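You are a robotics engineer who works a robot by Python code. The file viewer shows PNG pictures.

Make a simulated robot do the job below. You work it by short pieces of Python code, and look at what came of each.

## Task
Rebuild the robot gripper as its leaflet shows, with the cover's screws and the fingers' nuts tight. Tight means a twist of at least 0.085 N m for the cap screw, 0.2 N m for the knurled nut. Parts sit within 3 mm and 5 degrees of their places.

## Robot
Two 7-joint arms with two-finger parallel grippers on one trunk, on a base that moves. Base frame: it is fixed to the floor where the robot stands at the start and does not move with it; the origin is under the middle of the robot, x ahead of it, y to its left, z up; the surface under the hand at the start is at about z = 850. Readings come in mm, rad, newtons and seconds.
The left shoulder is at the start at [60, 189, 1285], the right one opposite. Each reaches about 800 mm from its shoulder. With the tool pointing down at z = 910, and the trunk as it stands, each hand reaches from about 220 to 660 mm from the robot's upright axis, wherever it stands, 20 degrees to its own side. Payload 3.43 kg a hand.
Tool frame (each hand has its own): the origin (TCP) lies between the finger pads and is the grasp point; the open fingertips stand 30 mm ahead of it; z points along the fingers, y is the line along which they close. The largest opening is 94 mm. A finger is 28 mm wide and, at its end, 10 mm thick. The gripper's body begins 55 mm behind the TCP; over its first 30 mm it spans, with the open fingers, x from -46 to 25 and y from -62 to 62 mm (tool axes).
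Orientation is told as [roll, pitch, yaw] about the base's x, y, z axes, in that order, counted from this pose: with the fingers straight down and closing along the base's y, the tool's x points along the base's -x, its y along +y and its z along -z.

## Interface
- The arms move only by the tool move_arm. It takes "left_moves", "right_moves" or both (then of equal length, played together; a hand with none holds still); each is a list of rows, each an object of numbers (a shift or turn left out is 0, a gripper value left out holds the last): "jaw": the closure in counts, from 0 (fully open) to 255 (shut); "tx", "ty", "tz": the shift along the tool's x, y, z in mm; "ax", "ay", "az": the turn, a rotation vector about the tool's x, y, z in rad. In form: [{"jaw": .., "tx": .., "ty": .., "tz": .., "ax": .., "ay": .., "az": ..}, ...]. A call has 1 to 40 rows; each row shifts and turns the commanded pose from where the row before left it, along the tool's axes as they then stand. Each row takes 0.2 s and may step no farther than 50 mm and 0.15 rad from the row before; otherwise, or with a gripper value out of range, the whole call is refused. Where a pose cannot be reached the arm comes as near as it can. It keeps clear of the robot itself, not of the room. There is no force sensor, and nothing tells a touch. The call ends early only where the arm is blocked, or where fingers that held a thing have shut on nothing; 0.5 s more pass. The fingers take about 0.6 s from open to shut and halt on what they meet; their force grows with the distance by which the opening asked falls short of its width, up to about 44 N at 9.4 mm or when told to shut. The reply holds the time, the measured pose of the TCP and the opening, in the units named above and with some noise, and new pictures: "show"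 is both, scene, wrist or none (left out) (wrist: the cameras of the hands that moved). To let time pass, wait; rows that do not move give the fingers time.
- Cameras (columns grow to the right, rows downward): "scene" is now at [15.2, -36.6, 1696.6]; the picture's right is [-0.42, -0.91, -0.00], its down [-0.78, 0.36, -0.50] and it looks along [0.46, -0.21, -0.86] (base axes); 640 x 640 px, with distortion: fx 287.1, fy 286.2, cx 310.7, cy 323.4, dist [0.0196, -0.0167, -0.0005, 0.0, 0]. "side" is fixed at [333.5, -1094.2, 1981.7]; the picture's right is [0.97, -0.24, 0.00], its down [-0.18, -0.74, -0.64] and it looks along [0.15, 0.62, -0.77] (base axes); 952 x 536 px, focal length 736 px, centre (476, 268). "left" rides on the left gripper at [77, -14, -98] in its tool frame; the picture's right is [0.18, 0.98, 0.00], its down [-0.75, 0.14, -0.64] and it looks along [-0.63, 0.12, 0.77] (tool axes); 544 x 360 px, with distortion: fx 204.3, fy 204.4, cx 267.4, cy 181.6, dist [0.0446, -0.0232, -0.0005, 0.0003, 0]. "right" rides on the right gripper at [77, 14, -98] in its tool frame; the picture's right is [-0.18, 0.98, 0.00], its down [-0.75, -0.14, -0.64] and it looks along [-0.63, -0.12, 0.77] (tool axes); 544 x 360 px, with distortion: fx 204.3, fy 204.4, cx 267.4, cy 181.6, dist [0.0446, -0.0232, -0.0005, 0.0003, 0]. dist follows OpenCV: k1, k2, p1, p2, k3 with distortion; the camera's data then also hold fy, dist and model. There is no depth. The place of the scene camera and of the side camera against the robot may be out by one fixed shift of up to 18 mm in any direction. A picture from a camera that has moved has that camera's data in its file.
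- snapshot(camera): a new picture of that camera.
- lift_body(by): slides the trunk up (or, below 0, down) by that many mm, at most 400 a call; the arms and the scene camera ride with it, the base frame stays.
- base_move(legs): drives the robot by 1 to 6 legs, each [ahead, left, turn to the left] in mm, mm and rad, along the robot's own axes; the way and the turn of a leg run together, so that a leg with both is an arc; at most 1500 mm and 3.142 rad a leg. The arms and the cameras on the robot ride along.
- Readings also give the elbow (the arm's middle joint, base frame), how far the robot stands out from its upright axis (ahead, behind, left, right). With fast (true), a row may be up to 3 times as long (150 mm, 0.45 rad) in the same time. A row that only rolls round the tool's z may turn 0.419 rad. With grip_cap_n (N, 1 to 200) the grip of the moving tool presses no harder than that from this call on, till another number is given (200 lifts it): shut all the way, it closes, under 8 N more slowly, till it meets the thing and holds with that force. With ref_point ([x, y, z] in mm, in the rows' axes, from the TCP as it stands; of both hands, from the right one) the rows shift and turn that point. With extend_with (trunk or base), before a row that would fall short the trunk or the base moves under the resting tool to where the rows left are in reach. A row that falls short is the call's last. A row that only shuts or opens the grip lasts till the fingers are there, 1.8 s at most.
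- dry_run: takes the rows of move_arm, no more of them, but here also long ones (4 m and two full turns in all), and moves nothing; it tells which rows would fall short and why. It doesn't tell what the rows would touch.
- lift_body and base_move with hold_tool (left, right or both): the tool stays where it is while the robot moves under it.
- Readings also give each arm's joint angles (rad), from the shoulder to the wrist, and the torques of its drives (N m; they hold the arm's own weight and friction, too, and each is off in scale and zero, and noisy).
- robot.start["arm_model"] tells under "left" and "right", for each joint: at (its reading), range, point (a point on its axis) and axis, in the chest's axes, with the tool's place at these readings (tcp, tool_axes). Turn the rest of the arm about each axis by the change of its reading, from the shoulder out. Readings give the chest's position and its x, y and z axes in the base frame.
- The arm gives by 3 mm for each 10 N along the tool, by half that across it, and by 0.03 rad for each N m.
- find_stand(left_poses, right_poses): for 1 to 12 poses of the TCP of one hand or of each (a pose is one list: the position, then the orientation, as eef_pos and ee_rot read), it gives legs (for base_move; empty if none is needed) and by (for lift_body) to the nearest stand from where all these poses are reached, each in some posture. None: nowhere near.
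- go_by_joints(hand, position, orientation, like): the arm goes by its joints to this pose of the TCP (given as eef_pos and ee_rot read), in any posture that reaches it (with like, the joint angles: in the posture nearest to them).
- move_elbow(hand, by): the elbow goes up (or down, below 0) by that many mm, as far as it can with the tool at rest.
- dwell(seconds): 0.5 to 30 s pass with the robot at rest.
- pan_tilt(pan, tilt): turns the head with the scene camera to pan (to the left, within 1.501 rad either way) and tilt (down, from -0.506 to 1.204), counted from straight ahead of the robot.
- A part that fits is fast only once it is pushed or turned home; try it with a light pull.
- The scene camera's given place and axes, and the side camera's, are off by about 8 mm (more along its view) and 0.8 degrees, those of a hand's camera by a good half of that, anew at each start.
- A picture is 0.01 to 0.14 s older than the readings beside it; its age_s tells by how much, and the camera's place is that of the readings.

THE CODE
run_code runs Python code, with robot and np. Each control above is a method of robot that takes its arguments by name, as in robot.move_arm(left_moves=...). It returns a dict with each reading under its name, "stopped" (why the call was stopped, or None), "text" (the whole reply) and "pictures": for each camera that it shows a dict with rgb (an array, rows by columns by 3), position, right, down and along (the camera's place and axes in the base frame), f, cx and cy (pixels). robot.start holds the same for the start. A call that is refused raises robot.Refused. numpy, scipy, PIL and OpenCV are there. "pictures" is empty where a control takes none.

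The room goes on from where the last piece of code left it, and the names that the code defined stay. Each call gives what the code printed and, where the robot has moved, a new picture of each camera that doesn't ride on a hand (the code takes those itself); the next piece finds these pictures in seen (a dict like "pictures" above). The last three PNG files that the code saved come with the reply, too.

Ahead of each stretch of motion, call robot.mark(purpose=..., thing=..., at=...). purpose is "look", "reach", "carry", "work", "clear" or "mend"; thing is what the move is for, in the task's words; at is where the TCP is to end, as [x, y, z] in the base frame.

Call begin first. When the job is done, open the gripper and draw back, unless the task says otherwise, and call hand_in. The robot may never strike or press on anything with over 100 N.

Request:
begin()

```text
The code runs in /workdir/runs/start0.
t: 0.0
left_eef_pos: [348.1, 29.0, 1191.7]
left_ee_rot: [0.001, -0.001, 0.001]
left_finger_gap: 93.8
left_joint angles: [-0.503, 0.236, 0.11, 2.072, 0.0, 0.724, 0.503]
left_joint torques: [-0.17, -9.11, -6.9, -3.73, 0.01, -0.05, -0.02]
left_elbow: [169.5, 129.1, 1575.0]
right_eef_pos: [228.0, -505.9, 1140.6]
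right_ee_rot: [0.0, -0.001, -0.001]
right_finger_gap: 94.1
right_joint angles: [1.084, 0.311, 0.312, 1.888, 0.0, 0.632, -1.084]
right_joint torques: [-1.77, -8.27, -5.85, -2.01, 0.26, -0.04, 0.1]
right_elbow: [138.0, -339.0, 1542.4]
trunk travel left (down, up): [-857.0, 133.0]
robot x, y, heading: [-1.1, -1.7, 0.004]
stands out: [403.0, 230.0, 276.0, 568.0]
chest position: [1.0, -0.8, 1284.2]
chest axes: [[1.0, 0.0, -0.0008], [0.0, 1.0, 0.0013], [0.0008, -0.0013, 1.0]]
head pan, tilt: [-0.436, 1.04]
at 0 s; pictures: scene, side
```

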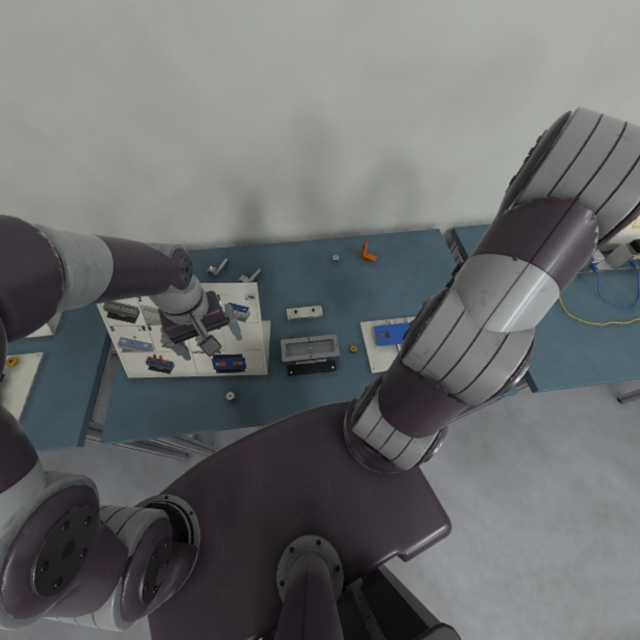

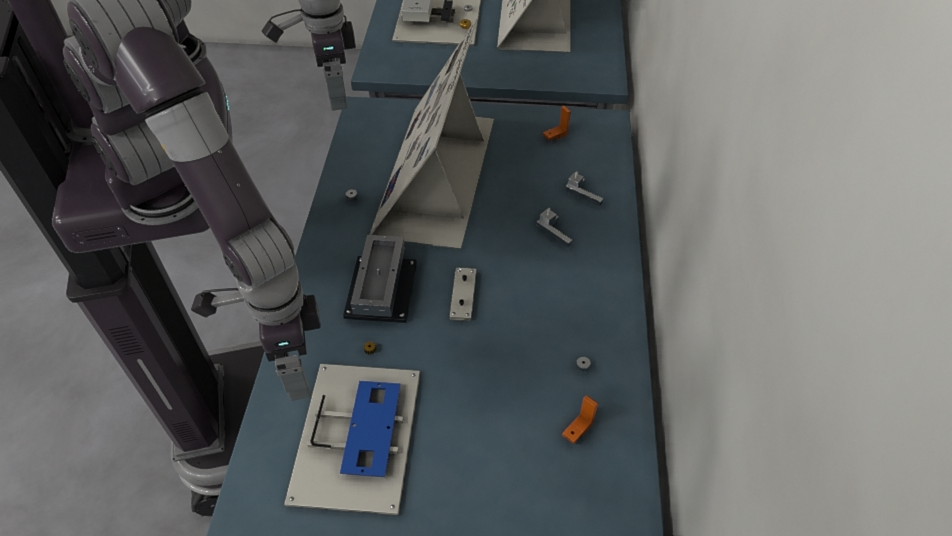

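```python
from PIL import Image
import cv2, json
print(robot.start.keys())
print(robot.start['text'])
print(json.dumps(robot.start['arm_model'],default=lambda o:o.tolist() if hasattr(o,'tolist') else str(o))[:4000])
P={}
for c in ['scene','side','left','right']:
    r=robot.snapshot(camera=c)
    P[c]=r['pictures'][c]
    print(c,{k:(v if k!='rgb' else v.shape) for k,v in P[c].items()})
def save(img,name,scale=1,crop=None):
    if isinstance(img,dict): img=img['rgb']
    if crop is not None:
        x0,y0,x1,y1=crop; img=img[y0:y1,x0:x1]
    im=Image.fromarray(np.ascontiguousarray(img))
    if scale!=1: im=im.resize((int(im.width*scale),int(im.height*scale)),Image.LANCZOS)
    im.save(name)
save(P['left'],'l.png',2);save(P['right'],'r.png',2);save(P['scene'],'s.png',5,(90,230,290,420))
print([m for m in dir(robot) if not m.startswith('_')])
```

```text
dict_keys(['stopped', 'text', 't', 'left_eef_pos', 'left_ee_rot', 'left_finger_gap', 'left_joint angles', 'left_joint torques', 'left_elbow', 'right_eef_pos', 'right_ee_rot', 'right_finger_gap', 'right_joint angles', 'right_joint torques', 'right_elbow', 'trunk travel left (down, up)', 'robot x, y, heading', 'stands out', 'chest position', 'chest axes', 'head pan, tilt', 'pictures', 'arm_model'])
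t: 0.0
left_eef_pos: [348.1, 29.0, 1191.7]
left_ee_rot: [0.001, -0.001, 0.001]
left_finger_gap: 93.8
left_joint angles: [-0.503, 0.236, 0.11, 2.072, 0.0, 0.724, 0.503]
left_joint torques: [-0.17, -9.11, -6.9, -3.73, 0.01, -0.05, -0.02]
left_elbow: [169.5, 129.1, 1575.0]
right_eef_pos: [228.0, -505.9, 1140.6]
right_ee_rot: [0.0, -0.001, -0.001]
right_finger_gap: 94.1
right_joint angles: [1.084, 0.311, 0.312, 1.888, 0.0, 0.632, -1.084]
right_joint torques: [-1.77, -8.27, -5.85, -2.01, 0.26, -0.04, 0.1]
right_elbow: [138.0, -339.0, 1542.4]
trunk travel left (down, up): [-857.0, 133.0]
robot x, y, heading: [-1.1, -1.7, 0.004]
stands out: [403.0, 230.0, 276.0, 568.0]
chest position: [1.0, -0.8, 1284.2]
chest axes: [[1.0, 0.0, -0.0008], [0.0, 1.0, 0.0013], [0.0008, -0.0013, 1.0]]
head pan, tilt: [-0.436, 1.04]
{"left": {"at": [-0.50213, 0.23492, 0.10961, 2.07188, 0.00035, 0.72484, 0.50178], "range": [[-2.25147, 2.25147], [-0.31416, 2.70526], [-0.45379, 1.65806], [0.03491, 2.56563], [-2.86234, 2.86234], [-2.00713, 0.95993], [-3.00197, 3.00197]], "point": [[59.1, 190.4, -99.8], [59.0, 190.5, 0.2], [91.3, 172.9, 154.6], [166.8, 131.6, 292.5], [239.9, 91.4, 250.8], [347.0, 32.5, 113.3], [347.0, 32.4, 43.3]], "axis": [[-0.0008, 0.0013, 1.0], [0.4813, 0.8765, -0.0008], [0.4813, 0.8765, -0.0008], [0.4813, 0.8765, -0.0008], [-0.582, 0.3202, 0.7475], [0.4811, 0.8767, -0.001], [-0.0009, 0.0017, 1.0]], "slides": [false, false, false, false, false, false, false], "tcp": [347.2, 32.2, -91.7], "tool_axes": [[-1.0, 0.0, -0.0009], [0.0, 1.0, -0.0017], [0.0009, -0.0017, -1.0]]}, "right": {"at": [1.0835, 0.31084, 0.31172, 1.88775, -0.00035, 0.63129, -1.08333], "range": [[-2.25147, 2.25147], [-0.31416, 2.70526], [-0.45379, 1.65806], [0.03491, 2.56563], [-2.86234, 2.86234], [-2.00713, 0.95993], [-3.00197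, 3.00197]], "point": [[59.1, -187.3, -99.3], [59.0, -187.1, 0.7], [81.7, -229.8, 151.9], [138.1, -336.4, 260.9], [175.2, -406.3, 211.6], [226.1, -502.4, 63.3], [226.2, -502.6, -6.7]], "axis": [[0.0008, -0.0013, -1.0], [0.8836, 0.4683, 0.0], [0.8836, 0.4683, 0.0], [0.8836, 0.4683, 0.0], [0.277, -0.5227, -0.8063], [0.8834, 0.4685, -0.0002], [0.0007, -0.0016, -1.0]], "slides": [false, false, false, false, false, false, false], "tcp": [226.3, -502.8, -141.7], "tool_axes": [[-1.0, -0.0002, -0.0007], [-0.0002, 1.0, -0.0016], [0.0007, -0.0016, -1.0]]}}
scene {'position': array([  15.2,  -36.6, 1696.6]), 'right': array([-4.221e-01, -9.066e-01, -9.000e-04]), 'down': array([-0.7825,  0.3648, -0.5046]), 'along': array([ 0.4578, -0.2123, -0.8634]), 'f': 287.1, 'cx': 310.7, 'cy': 323.4, 'fy': 286.2, 'dist': array([ 0.0196, -0.0167, -0.0005,  0.    ,  0.    ]), 'model': 'radial', 'age_s': 0.108, 'rgb': (640, 640, 3)}
side {'position': array([  333.5, -1094.2,  1981.7]), 'right': array([ 0.971, -0.239,  0.   ]), 'down': array([-0.1831, -0.7436, -0.6431]), 'along': array([ 0.1537,  0.6244, -0.7658]), 'f': 736.3, 'cx': 476.0, 'cy': 268.0, 'age_s': 0.089, 'rgb': (536, 952, 3)}
left {'position': array([ 273.1,   16.3, 1290.2]), 'right': array([-0.1839,  0.9829,  0.001 ]), 'down': array([0.7542, 0.1405, 0.6414]), 'along': array([ 0.6304,  0.1187, -0.7672]), 'f': 204.3, 'cx': 267.4, 'cy': 181.6, 'fy': 204.4, 'dist': array([ 0.0446, -0.0232, -0.0005,  0.0003,  0.    ]), 'model': 'radial', 'age_s': 0.099, 'rgb': (360, 544, 3)}
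right {'position': array([ 151. , -491.1, 1240.2]), 'right': array([0.1855, 0.9826, 0.0012]), 'down': array([ 0.7542, -0.1432,  0.6407]), 'along': array([ 0.6298, -0.1179, -0.7677]), 'f': 204.3, 'cx': 267.4, 'cy': 181.6, 'fy': 204.4, 'dist': array([ 0.0446, -0.0232, -0.0005,  0.0003,  0.    ]), 'model': 'radial', 'age_s': 0.095, 'rgb': (360, 544, 3)}
['Refused', 'start']
at 0 s; pictures: l.png, r.png, s.png
```

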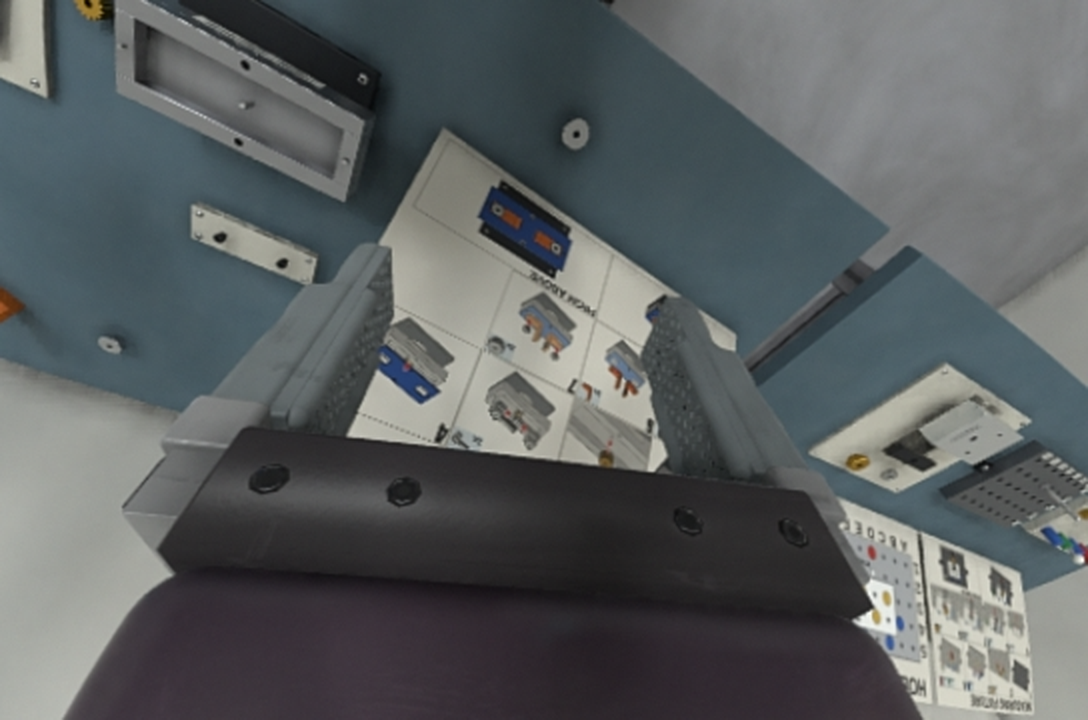

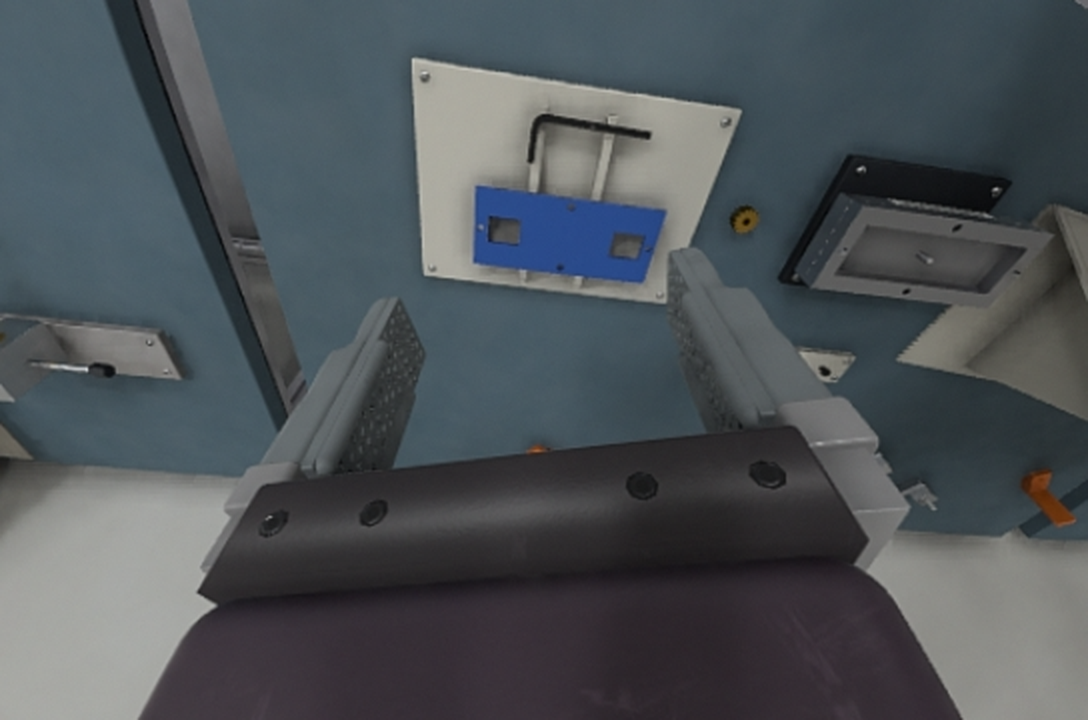

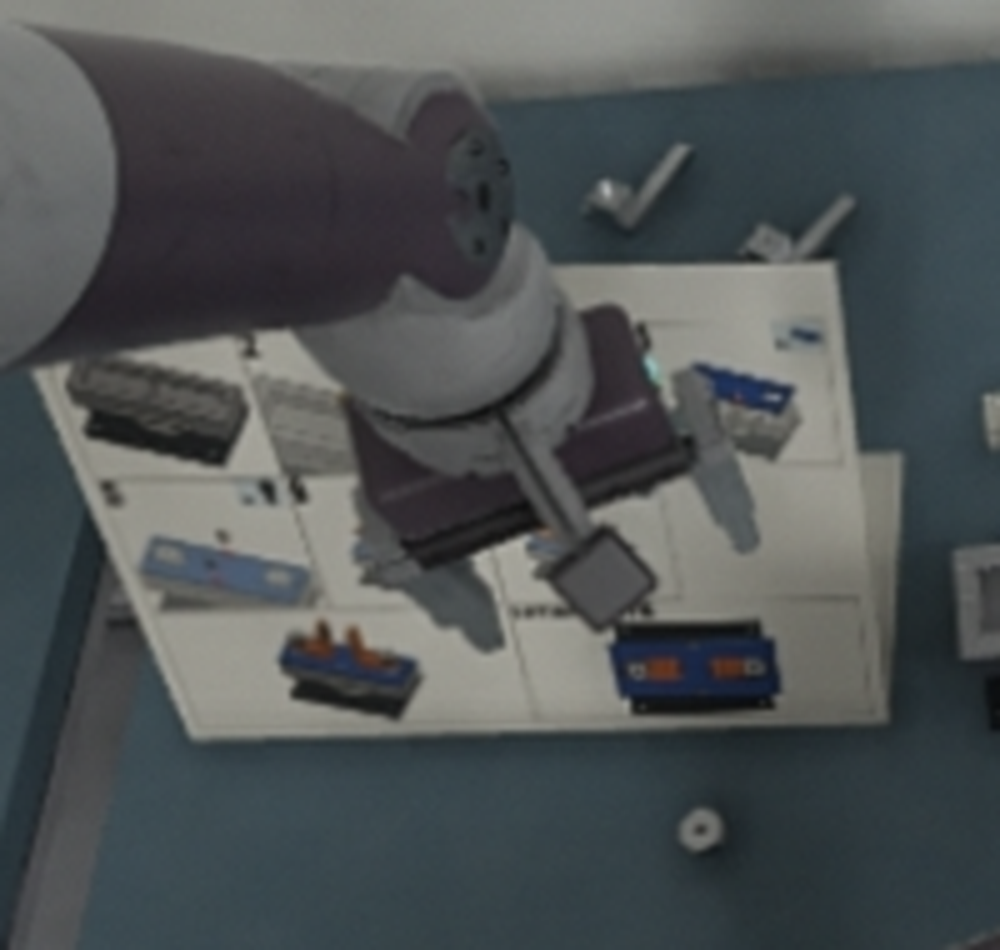

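```python
from scipy.spatial.transform import Rotation as Rot
def Kd(p):
    K=np.array([[p['f'],0,p['cx']],[0,p.get('fy',p['f']),p['cy']],[0,0,1.]])
    return K,np.array(p.get('dist',np.zeros(5)),float)
def Rc(p): return np.stack([p['right'],p['down'],p['along']],1).astype(float)
def rays(p,uv):
    K,d=Kd(p); uv=np.array(uv,float).reshape(-1,1,2)
    n=cv2.undistortPointsIter(uv,K,d,None,None,(3,50,1e-9)).reshape(-1,2)
    v=np.c_[n,np.ones(len(n))]@Rc(p).T
    return v/np.linalg.norm(v,axis=1,keepdims=True)
def onz(p,uv,z):
    v=rays(p,uv); o=np.array(p['position'],float)
    return (o+v*((z-o[2])/v[:,2])[:,None]).squeeze()
def proj(p,X):
    X=np.array(X,float); sh=X.shape[:-1]; X=X.reshape(-1,3)
    c=(X-p['position'])@Rc(p); K,d=Kd(p)
    x=c[:,0]/c[:,2];y=c[:,1]/c[:,2];r2=x*x+y*y
    f=1+d[0]*r2+d[1]*r2*r2+d[4]*r2**3
    xd=x*f+2*d[2]*x*y+d[3]*(r2+2*x*x); yd=y*f+d[2]*(r2+2*y*y)+2*d[3]*x*y
    uv=np.c_[K[0,0]*xd+K[0,2],K[1,1]*yd+K[1,2]]
    uv[(c[:,2]<=0)|(r2>3.2)]=-1000
    return uv.reshape(sh+(2,))
def tri(obs):
    A=np.zeros((3,3));b=np.zeros(3)
    for p,uv in obs:
        v=rays(p,uv)[0];M=np.eye(3)-np.outer(v,v);A+=M;b+=M@p['position']
    X=np.linalg.solve(A,b)
    return X,[np.round(proj(p,X)-uv,1) for p,uv in obs]
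def plane_view(p,o,ex,ey,w,h,s):
    # picture of plane: o top-left, ex right, ey down, size mm, s px/mm
    u,v=np.meshgrid(np.arange(int(w*s))/s,np.arange(int(h*s))/s)
    X=np.array(o,float)+u[...,None]*np.array(ex,float)+v[...,None]*np.array(ey,float)
    m=proj(p,X).astype(np.float32)
    return cv2.remap(p['rgb'],m[...,0],m[...,1],cv2.INTER_CUBIC)
def top(p,cx,cy,z,size,s,grid=50):
    # x up, y left
    im=plane_view(p,[cx+size/2,cy+size/2,z],[0,-1,0],[-1,0,0],size,size,s).copy()
    if grid:
        ov=im.copy()
        for gx in np.arange(np.ceil((cx-size/2)/grid)*grid,cx+size/2,grid):
            r=int(round((cx+size/2-gx)*s)); cv2.line(ov,(0,r),(im.shape[1],r),(255,255,0),1); cv2.putText(im,str(int(gx)),(2,r-2),0,0.45,(255,255,0),1);cv2.putText(ov,str(int(gx)),(2,r-2),0,0.45,(255,255,0),1)
        for gy in np.arange(np.ceil((cy-size/2)/grid)*grid,cy+size/2,grid):
            c=int(round((cy+size/2-gy)*s)); cv2.line(ov,(c,0),(c,im.shape[0]),(255,255,0),1); cv2.putText(im,str(int(gy)),(c+2,12),0,0.45,(255,255,0),1);cv2.putText(ov,str(int(gy)),(c+2,12),0,0.45,(255,255,0),1)
        im=cv2.addWeighted(im,0.75,ov,0.25,0)
    return im
save(top(P['side'],450,-200,850,1200,0.9,100),'a.png')
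save(top(P['scene'],450,-200,850,1200,0.9,100),'b.png')
save(P['side'],'c.png',3,(280,90,640,520))
print('gear',tri([(P['side'],(370,346)),(P['scene'],(353.5,348.5)),(P['right'],(372.5,109.5))]))
print('nut1',tri([(P['side'],(351,193)),(P['scene'],(230,396)),(P['left'],(287.5,67))]))
```

```text
gear (array([ 321.74893765, -325.27987572,  867.54654315]), [array([-1.9,  3.2]), array([-1.1, -2.3]), array([ 2.5, -2.1])])
nut1 (array([340.63734032,  72.77125207, 872.47866106]), [array([-1.8,  2.4]), array([-0.3, -3.7]), array([ 3.8, -2.5])])
at 0 s; pictures: a.png, b.png, c.png
```

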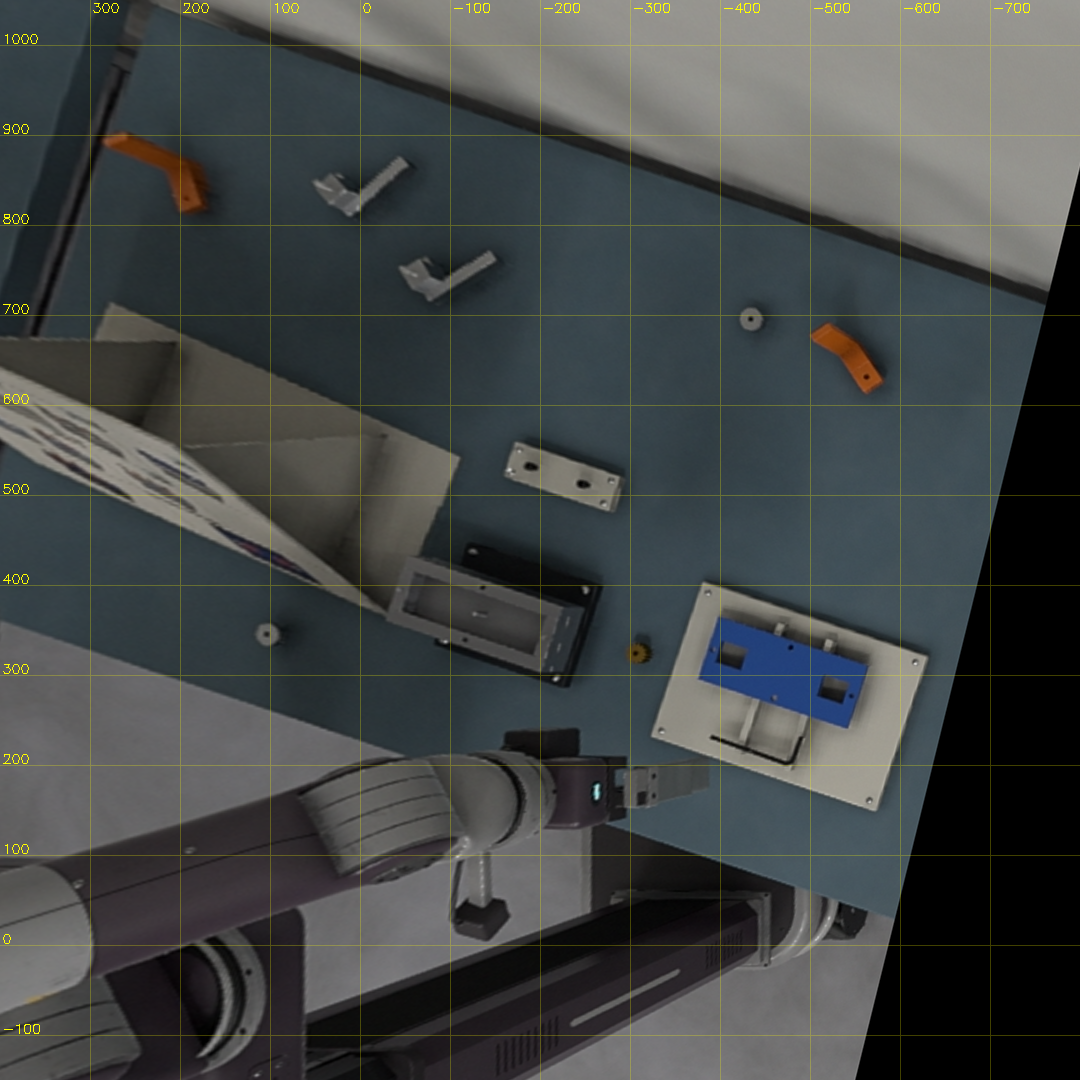

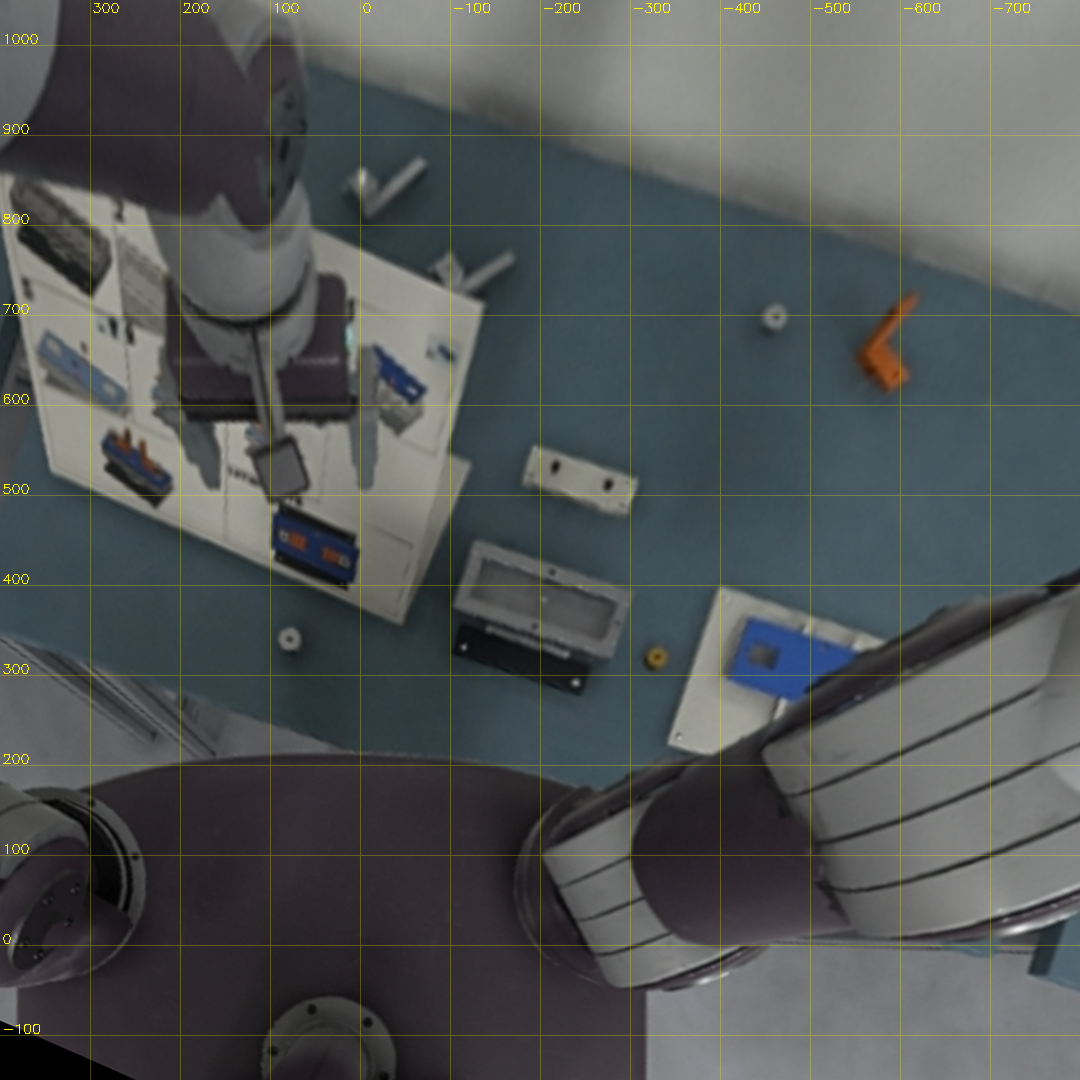

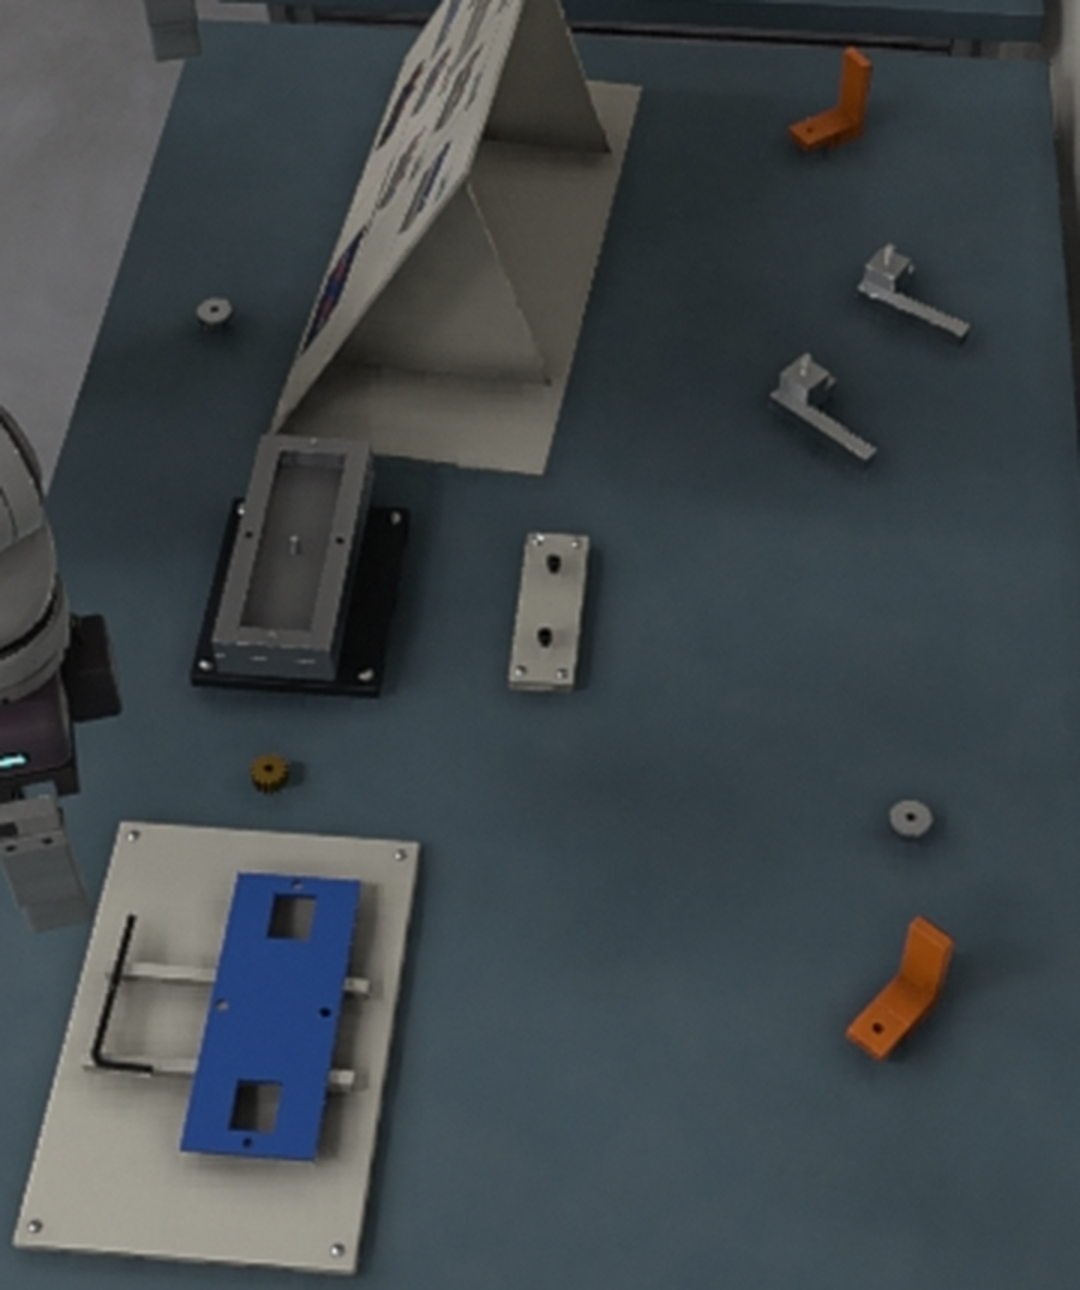

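```python
def zoom(p,c,half,s,grid=10):
    img=p['rgb'] if isinstance(p,dict) else p
    hx,hy=(half,half) if np.isscalar(half) else half
    x0,y0=c[0]-hx,c[1]-hy
    u,v=np.meshgrid(x0+np.arange(int(2*hx*s))/s,y0+np.arange(int(2*hy*s))/s)
    im=cv2.remap(img,u.astype(np.float32),v.astype(np.float32),cv2.INTER_CUBIC)
    im=np.clip(im,0,255).astype(np.uint8)
    if grid:
        for gx in range(int(np.ceil(x0/grid)*grid),int(x0+2*hx),grid):
            X=int(round((gx-x0)*s)); cv2.line(im,(X,0),(X,6),(255,255,0),1); cv2.putText(im,str(gx),(X-10,18),0,0.36,(255,255,0),1)
            for gy in range(int(np.ceil(y0/grid)*grid),int(y0+2*hy),grid):
                Y=int(round((gy-y0)*s)); im[max(Y-1,0):Y+1,max(X-1,0):X+1]=(255,255,0)
        for gy in range(int(np.ceil(y0/grid)*grid),int(y0+2*hy),grid):
            Y=int(round((gy-y0)*s)); cv2.line(im,(0,Y),(6,Y),(255,255,0),1); cv2.putText(im,str(gy),(8,Y+4),0,0.36,(255,255,0),1)
    return im
print(tri([(P['side'],(436,150)),(P['scene'],(256.5,282))]))
print(tri([(P['side'],(371,233)),(P['scene'],(267.5,373.5)),(P['left'],(222,63.5))]))
print(tri([(P['scene'],(127.5,377.5)),(P['left'],(368,167))]))
print(onz(P['side'],(470,30),1120))
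save(zoom(P['side'],(430,130),(100,120),4,20),'a.png')
save(zoom(P['right'],(440,115),(100,55),6,20),'b.png')
save(zoom(P['left'],(120,75),(100,75),6,20),'c.png')
```

```text
(array([ 501.2195123 , -105.02782376, 1111.73540087]), [array([-1.4,  1.7]), array([-1. , -1.1])])
(array([361.75525585, -47.07506391, 865.87559611]), [array([-3.5,  2.8]), array([-1.3, -3.1]), array([ 1.6, -0.7])])
(array([560.56808347, 367.72759926, 802.42137362]), [array([-0.6, -1.3]), array([ 0.3, -1.6])])
[ 650.07372498  244.40390145 1120.        ]
at 0 s; pictures: a.png, b.png, c.png
```

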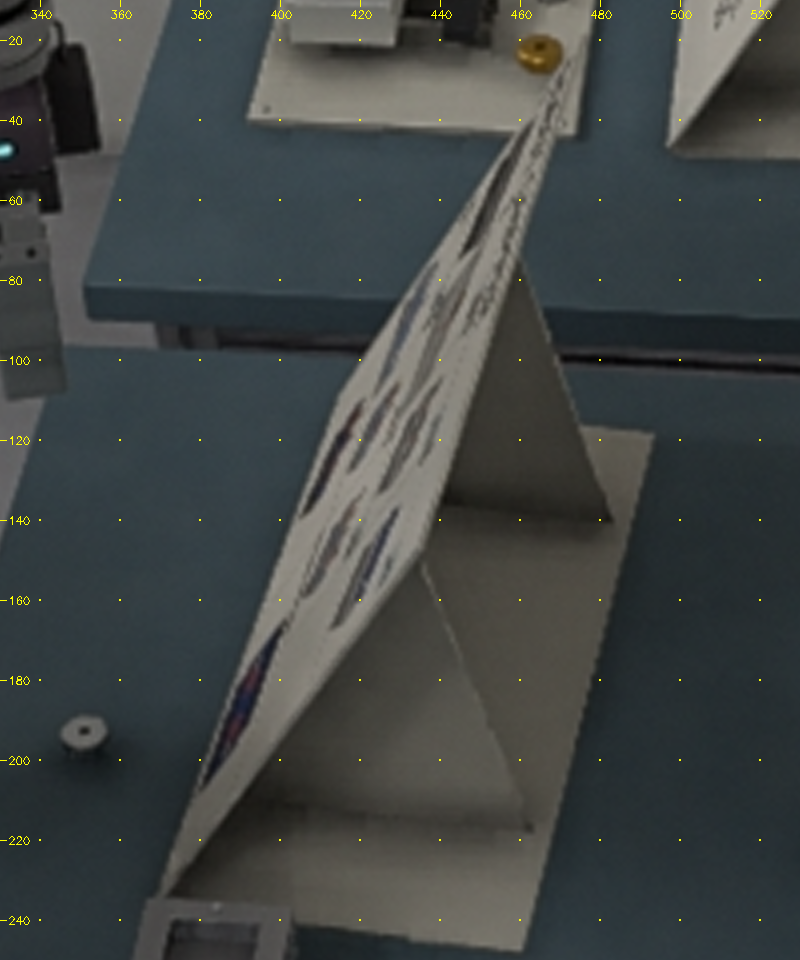

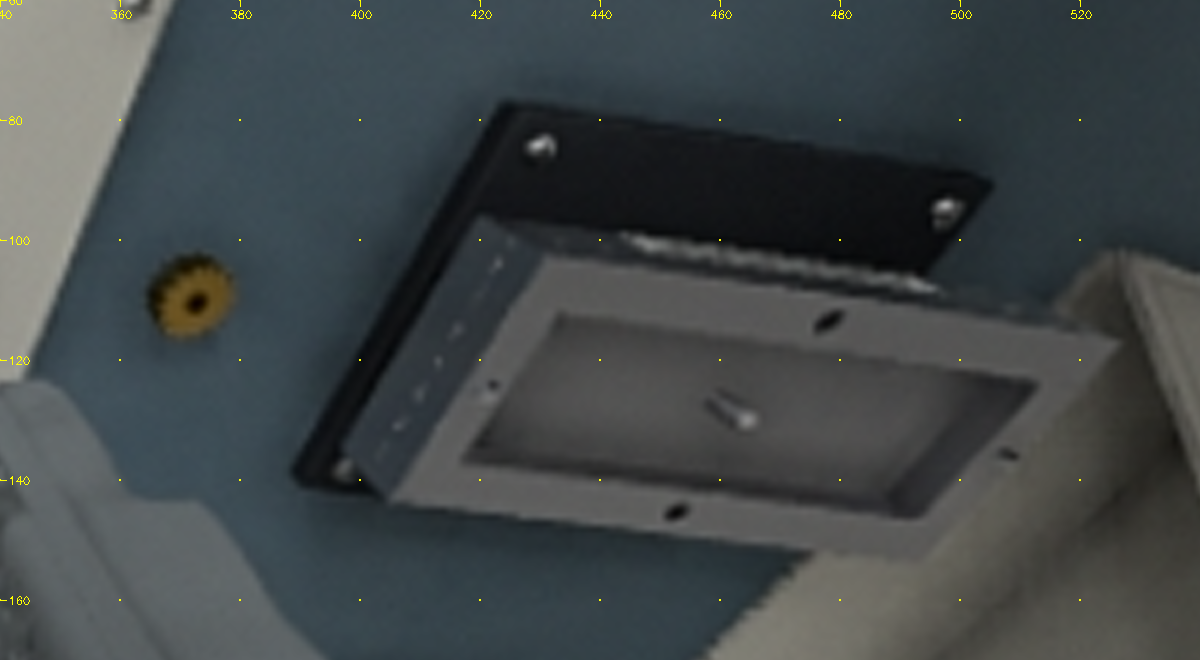

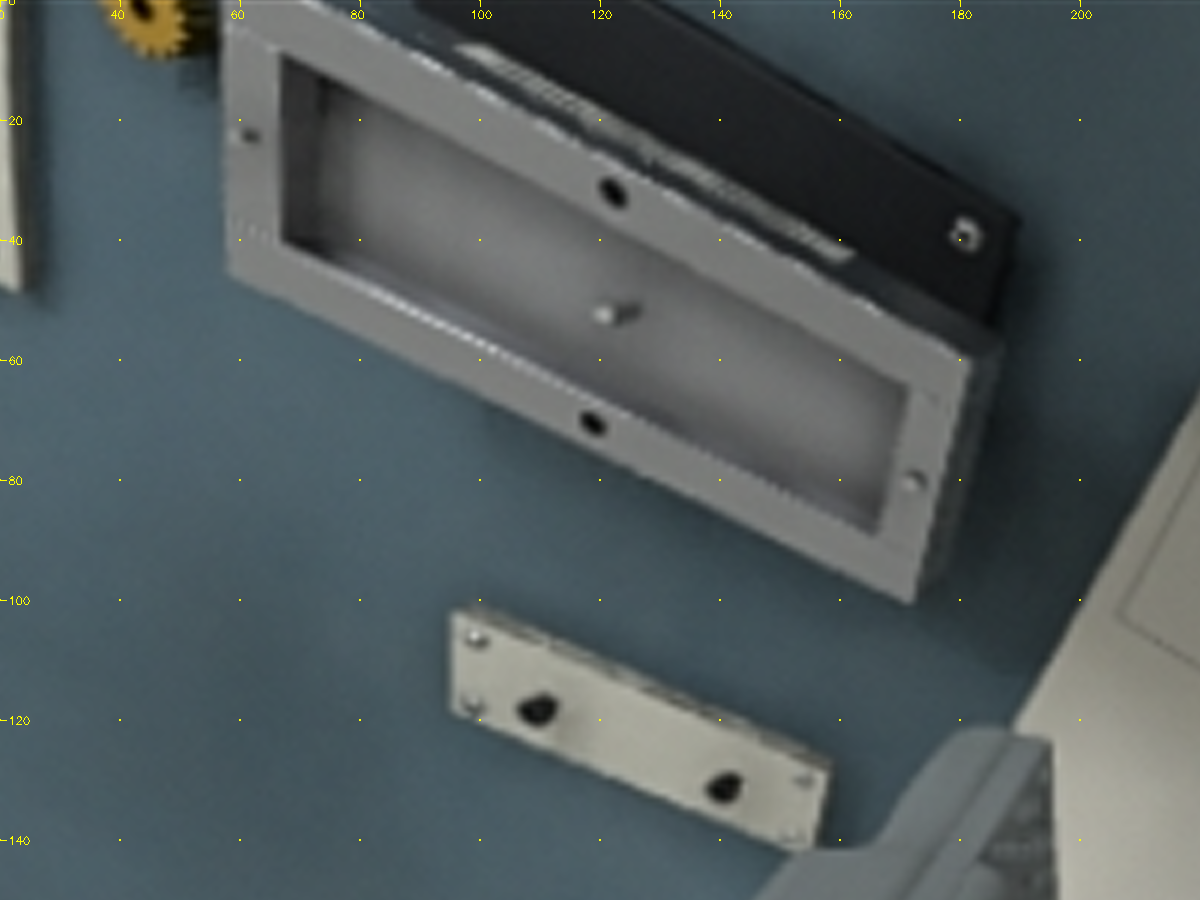

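```python
import time
for i in range(4):
    t0=time.time();r=robot.snapshot(camera='left'); p=r['pictures']['left']
    print(list(r.keys()),p['position'],p['along'],time.time()-t0)
print(r['text'])
print(np.abs(p['rgb'].astype(float)-P['left']['rgb']).mean())
r=robot.dry_run(left_moves=[{'tx':-400,'tz':300}]); print(r)
r=robot.find_stand(left_poses=[[820,5,880,0,0,0],[830,180,880,0,0,0]]); print(r)
r=robot.find_stand(right_poses=[[820,5,880,0,0,0],[365,-185,950,0,0,0]]); print(r)
r=robot.find_stand(left_poses=[[820,5,880,0,0,0],[365,-185,950,0,0,0]]); print(r)
save(zoom(P['side'],(170,340),(170,190),3,20),'a.png')
save(zoom(P['scene'],(300,500),(220,140),2.5,20),'b.png')
```

```text
['stopped', 'text', 'taken', 'pictures'] [ 273.1   16.3 1290.2] [ 0.6304  0.1187 -0.7672] 0.8238410949707031
['stopped', 'text', 'taken', 'pictures'] [ 273.1   16.3 1290.2] [ 0.6304  0.1187 -0.7672] 0.6434476375579834
['stopped', 'text', 'taken', 'pictures'] [ 273.1   16.3 1290.2] [ 0.6304  0.1187 -0.7672] 0.3721592426300049
['stopped', 'text', 'taken', 'pictures'] [ 273.1   16.3 1290.2] [ 0.6304  0.1187 -0.7672] 0.30466294288635254
taken
10.061832788671024
{'stopped': None, 'text': 'left hand would fall short: row 1 (row 1: joint 6 at its end (1 is at the shoulder); short by 192.0 mm and 0.0 rad; no clear posture reaches the last pose from here; it does with the base 200.0 mm ahead and 0.0 to the left; with extend_with the robot looks for a place from which the rows are in reach)', 'left hand would fall short': 'row 1 (row 1: joint 6 at its end (1 is at the shoulder); short by 192.0 mm and 0.0 rad; no clear posture reaches the last pose from here; it does with the base 200.0 mm ahead and 0.0 to the left; with extend_with the robot looks for a place from which the rows are in reach)', 'pictures':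 {}}
{'stopped': None, 'text': 'legs: [[300.0, 0.0, 0.0], [0.0, 0.0, -0.262]]\nby: 0.0', 'legs': [[300.0, 0.0, 0.0], [0.0, 0.0, -0.262]], 'by': 0.0, 'pictures': {}}
{'stopped': None, 'text': 'legs: [[150.0, 150.0, 0.0], [0.0, 0.0, 0.524]]\nby: -200.0', 'legs': [[150.0, 150.0, 0.0], [0.0, 0.0, 0.524]], 'by': -200.0, 'pictures': {}}
{'stopped': None, 'text': 'legs: [[300.0, 150.0, 0.0], [0.0, 0.0, -0.524]]\nby: -100.0', 'legs': [[300.0, 150.0, 0.0], [0.0, 0.0, -0.524]], 'by': -100.0, 'pictures': {}}
at 0 s; pictures: scene, side, a.png, b.png
```

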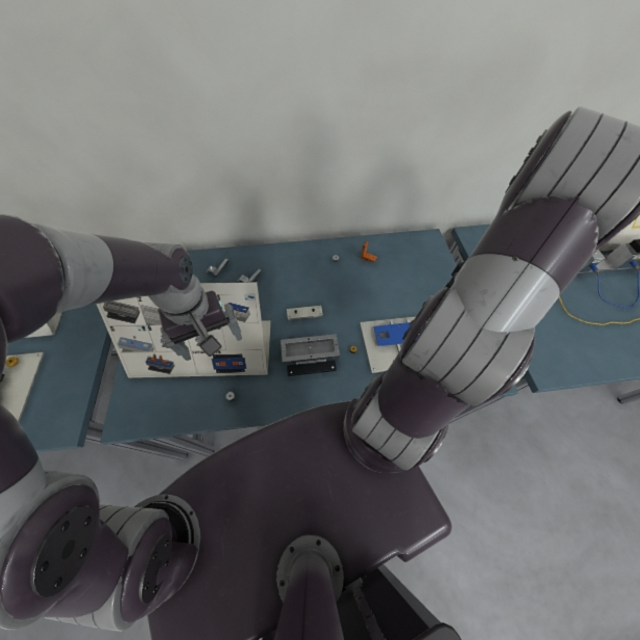

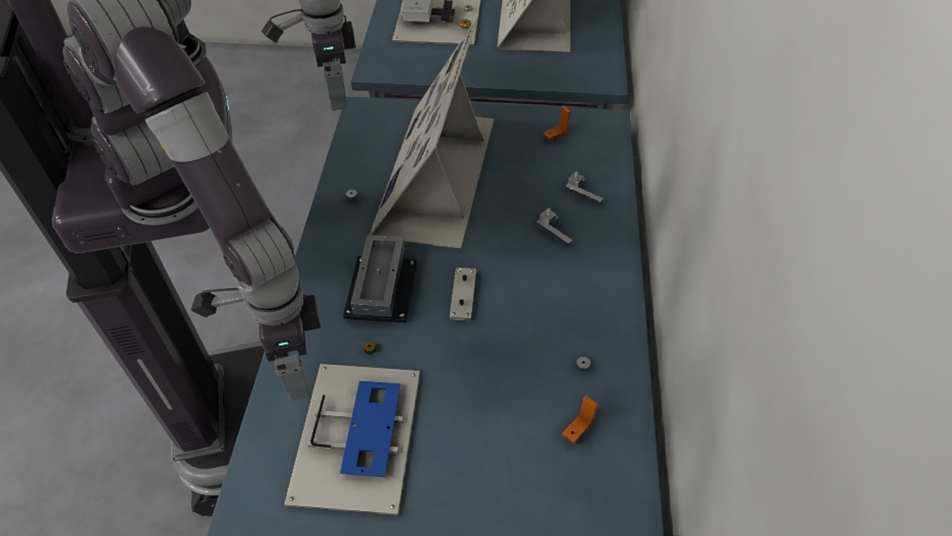

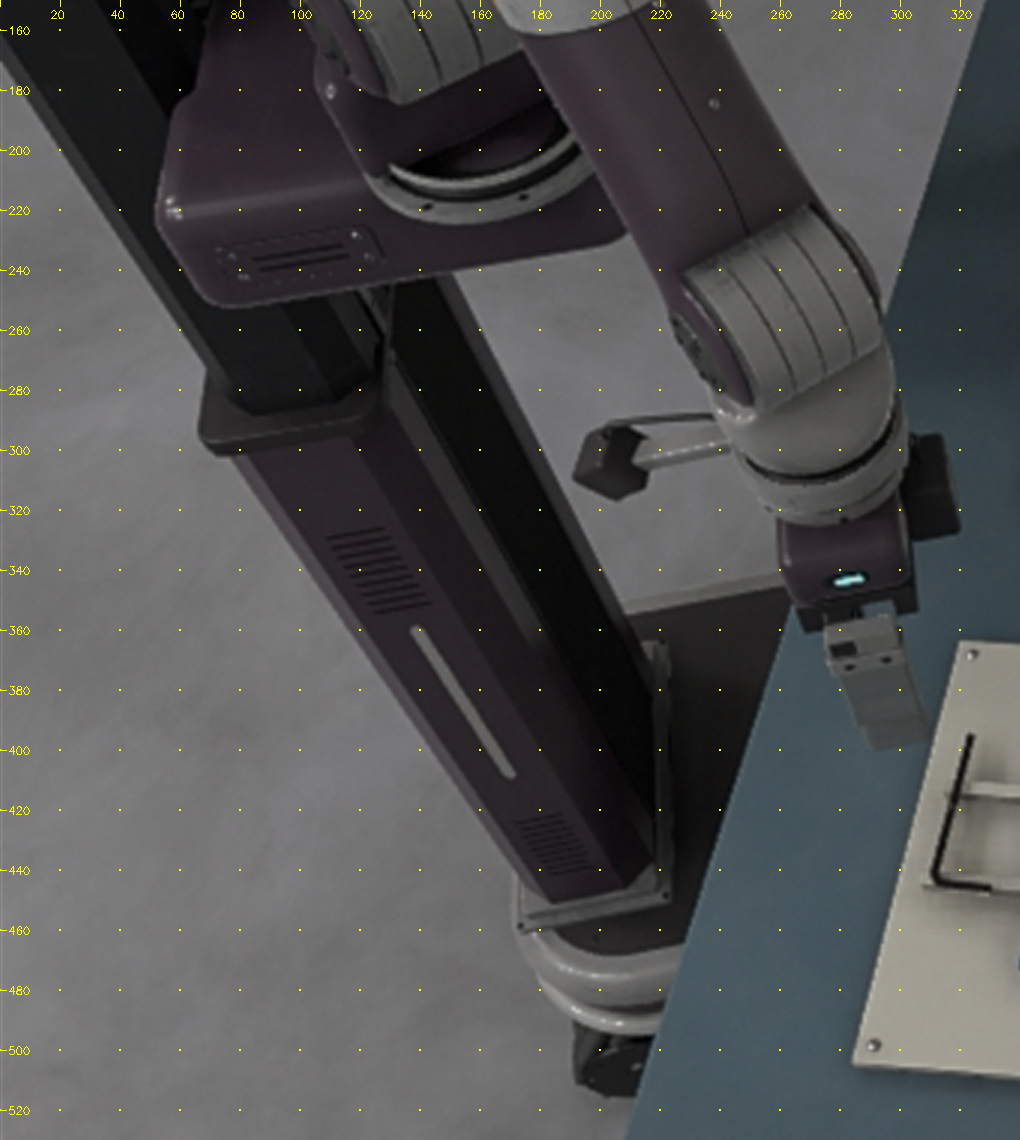

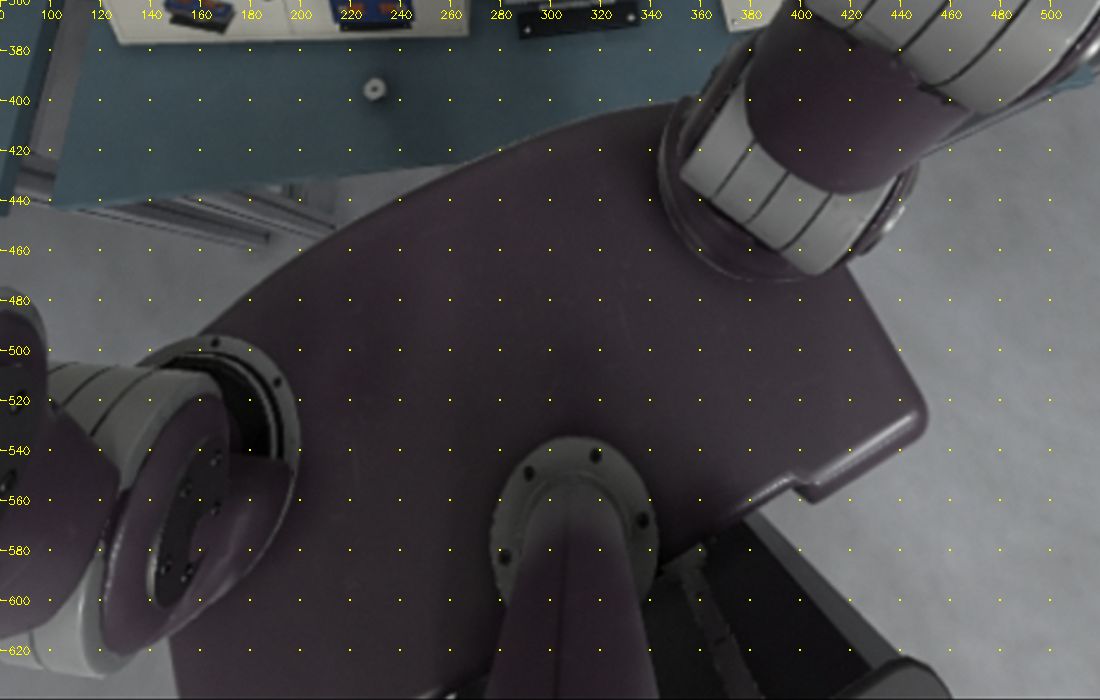

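```python
R0=np.diag([-1.,1,-1])
def ori(roll=0,pitch=0,yaw=0): return Rot.from_euler('xyz',[roll,pitch,yaw]).as_matrix()@R0
def rpy(R): return Rot.from_matrix(R@R0.T).as_euler('xyz')
def orth(R):
    U,_,V=np.linalg.svd(R); return U@V
MOUNT={}
for h,t in [('left',[77,-14,-98]),('right',[77,14,-98])]:
    s=1 if h=='left' else -1
    al=np.array([-0.6301,0.1183*s,0.7674]); rt=np.array([0.1846*s,0.9828,0]); al/=np.linalg.norm(al); rt-=al*(rt@al); rt/=np.linalg.norm(rt)
    MOUNT[h]=(np.array(t,float),np.stack([rt,np.cross(al,rt),al],1))
def tool_of(h,p):
    t,Rm=MOUNT[h]; R=orth(Rc(p))@Rm.T
    return np.array(p['position'])-R@t,R
def snap(c,n=1):
    ps=[robot.snapshot(camera=c)['pictures'][c] for _ in range(n)]
    p=dict(ps[-1]); p['rgbf']=np.mean([q['rgb'].astype(np.float32) for q in ps],0); p['rgb']=np.clip(p['rgbf']+0.5,0,255).astype(np.uint8)
    p['cam']=c
    if c in MOUNT: p['tp'],p['tR']=tool_of(c,p)
    return p
CMD={}
for h in ['left','right']:
    tp,tR=tool_of(h,P[h]); print(h,tp,rpy(tR)); CMD[h]=(tp,tR)
V={}
for c in ['scene','side','left','right']: V[c+'0']=snap(c,6)

def make_path(start,wps,v=45.,w=0.135,blend=60.,ramp=2.0,wroll=0.38,nmin=1):
    """rounded path through waypoints (pos,R[,speed]); returns list of poses, one per row"""
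    pts=[start]+[(np.array(a[0],float),a[1]) for a in wps]
    sp=[a[2] if len(a)>2 else v for a in wps]
    T=[]
    for (a,b,s) in zip(pts[:-1],pts[1:],sp):
        d=np.linalg.norm(b[0]-a[0]); rv=Rot.from_matrix(a[1].T@b[1]).as_rotvec()
        T.append(max(d/s,np.linalg.norm(rv)/w,1e-3))
    S=np.r_[0,np.cumsum(T)]
    dp=[(b[0]-a[0]) for a,b in zip(pts[:-1],pts[1:])]
    dr=[Rot.from_matrix(a[1].T@b[1]).as_rotvec() for a,b in zip(pts[:-1],pts[1:])]
    bl=[0.]
    for i in range(1,len(pts)-1):
        b=blend[i-1] if not np.isscalar(blend) else blend
        bl.append(min(T[i-1]/2,T[i]/2,b/max(np.linalg.norm(dp[i-1])/T[i-1],1e-6),b/max(np.linalg.norm(dp[i])/T[i],1e-6)))
    bl.append(0.)
    def sramp(x,b):
        if b<=0 or abs(x)>=b: return max(x,0.)
        return (x+b)**2/(4*b)
    def at(s):
        p=pts[0][0].copy();R=pts[0][1].copy()
        for i in range(len(T)):
            f=(sramp(s-S[i],bl[i])-sramp(s-S[i+1],bl[i+1]))/T[i]
            p=p+f*dp[i]; R=R@Rot.from_rotvec(f*dr[i]).as_matrix()
        return p,R
    n=max(nmin,1)
    while True:
        k=np.arange(n)+0.5; vel=np.minimum(1,np.minimum(k+0.25,n-k+0.25)/ramp) if ramp>0 else np.ones(n)
        if vel.sum()>=S[-1]-1e-9: break
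        n+=1
    ss=np.cumsum(vel)/vel.sum()*S[-1]
    return [at(s) for s in ss]
def to_rows(start,poses,jaw=None):
    rows=[];p,R=start
    for i,(q,Q) in enumerate(poses):
        t=R.T@(q-p); a=Rot.from_matrix(R.T@Q).as_rotvec()
        r={k:float(x) for k,x in zip(['tx','ty','tz','ax','ay','az'],np.r_[t,a]) if abs(x)>1e-7}
        if not r: r={'tx':0.}
        if jaw is not None:
            if isinstance(jaw,dict):
                j=jaw.get(i,jaw.get(i-len(poses)))
                if j is not None: r['jaw']=j
            elif i==0: r['jaw']=jaw
        rows.append(r);p,R=q,Q
    return rows
def J(mm): return int(round(np.clip(255*(1-mm/94.),0,255)))
LAST={}
LOG=[]
def report(h,r):
    p=r['pictures'].get(h) or robot.snapshot(camera=h)['pictures'][h]
    tp,tR=tool_of(h,p); LAST[h]=(tp,tR); LAST['r']=r
    e=tp-CMD[h][0]; er=Rot.from_matrix(tR@CMD[h][1].T).as_rotvec()
    LOG.append((h,r['t'],CMD[h],(tp,tR),r[h+'_joint angles'],r[h+'_joint torques'],r[h+'_finger_gap']))
    print(f"{h} t={r['t']} at {np.round(tp,1)} rpy {np.round(rpy(tR),4)} err {np.round(e,2)} rot {np.round(er,4)} gap {r[h+'_finger_gap']} stopped={r['stopped']}")
    return tp,tR
def dry(h,wps,**k):
    poses=make_path(CMD[h],wps,**k)
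    if len(poses)>40: poses=poses[1::2]+[poses[-1]]
    return robot.dry_run(**{h+'_moves':to_rows(CMD[h],poses)})['text']
def go(h,wps,jaw=None,cap=None,verbose=False,**k):
    poses=make_path(CMD[h],wps,**k); rows=to_rows(CMD[h],poses,jaw)
    kw={} if cap is None else {'grip_cap_n':cap}
    for i in range(0,len(rows),40):
        r=robot.move_arm(**{h+'_moves':rows[i:i+40]},**kw)
        CMD[h]=poses[min(i+40,len(rows))-1]
        if r['stopped']: print(r['text']); break
    report(h,r)
    if verbose: print('  q',r[h+'_joint angles'],'tau',r[h+'_joint torques'])
    return r
# leaflet
LO=np.array([527,342,853.])+297*np.array([0.46,-0.197,0.866]); LX=np.array([-0.394,-0.919,0]); LY=-np.array([0.46,-0.197,0.866]); LN=np.array([-0.796,0.341,0.5])
def fake(h,tp,tR):
    p=dict(V[h+'0']); t,Rm=MOUNT[h]; R=tR@Rm
    p.update(position=tp+tR@t,right=R[:,0],down=R[:,1],along=R[:,2]); return p
ims=[]
cands=[]
for (vv,d,pitch,yaw) in [(110,200,-0.95,-0.5),(190,200,-0.8,-0.5)]:
    cam=LO+210*LX+vv*LY+d*LN; R=ori(0,pitch,yaw); tp=cam-R@MOUNT['left'][0]
    p=fake('left',tp,R); im=p['rgb'].copy()
    for y in [0,30,120,210,297]:
        cv2.polylines(im,[proj(p,[LO+x*LX+y*LY for x in np.linspace(0,420,20)]).astype(np.int32)],False,(255,0,0),1)
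    for x in [0,105,210,315,420]:
        cv2.polylines(im,[proj(p,[LO+x*LX+y*LY for y in np.linspace(0,297,20)]).astype(np.int32)],False,(255,0,0),1)
    ims.append(im); cands.append((tp,R))
    print(tp,[(tp+R@np.array([-14,s*57,30])-LO)@LN for s in(-1,1)],dry('left',[(tp,R)]))
save(np.hstack(ims),'a.png')
```

```text
left [ 350.12849962   30.35347805 1192.23005562] [ 0.00106987 -0.00019506 -0.00066683]
right [ 227.96190395 -505.04924821 1142.16284472] [ 0.00126296  0.00025396 -0.00094883]
[ 487.05477533  132.96660646 1120.5700511 ] [np.float64(68.0087389424239), np.float64(58.61889237825042)] left hand would fall short: row 7 (row 7: joint 2 at its end (1 is at the shoulder); short by 17.0 mm and 0.105 rad; another posture of the arm reaches the last pose; with extend_with the robot looks for a place from which the rows are in reach)
[ 449.76595849  148.99364832 1032.62116148] [np.float64(57.879685461570006), np.float64(48.48983889739654)] every row is in reach
at 0 s; pictures: scene, side, a.png
```

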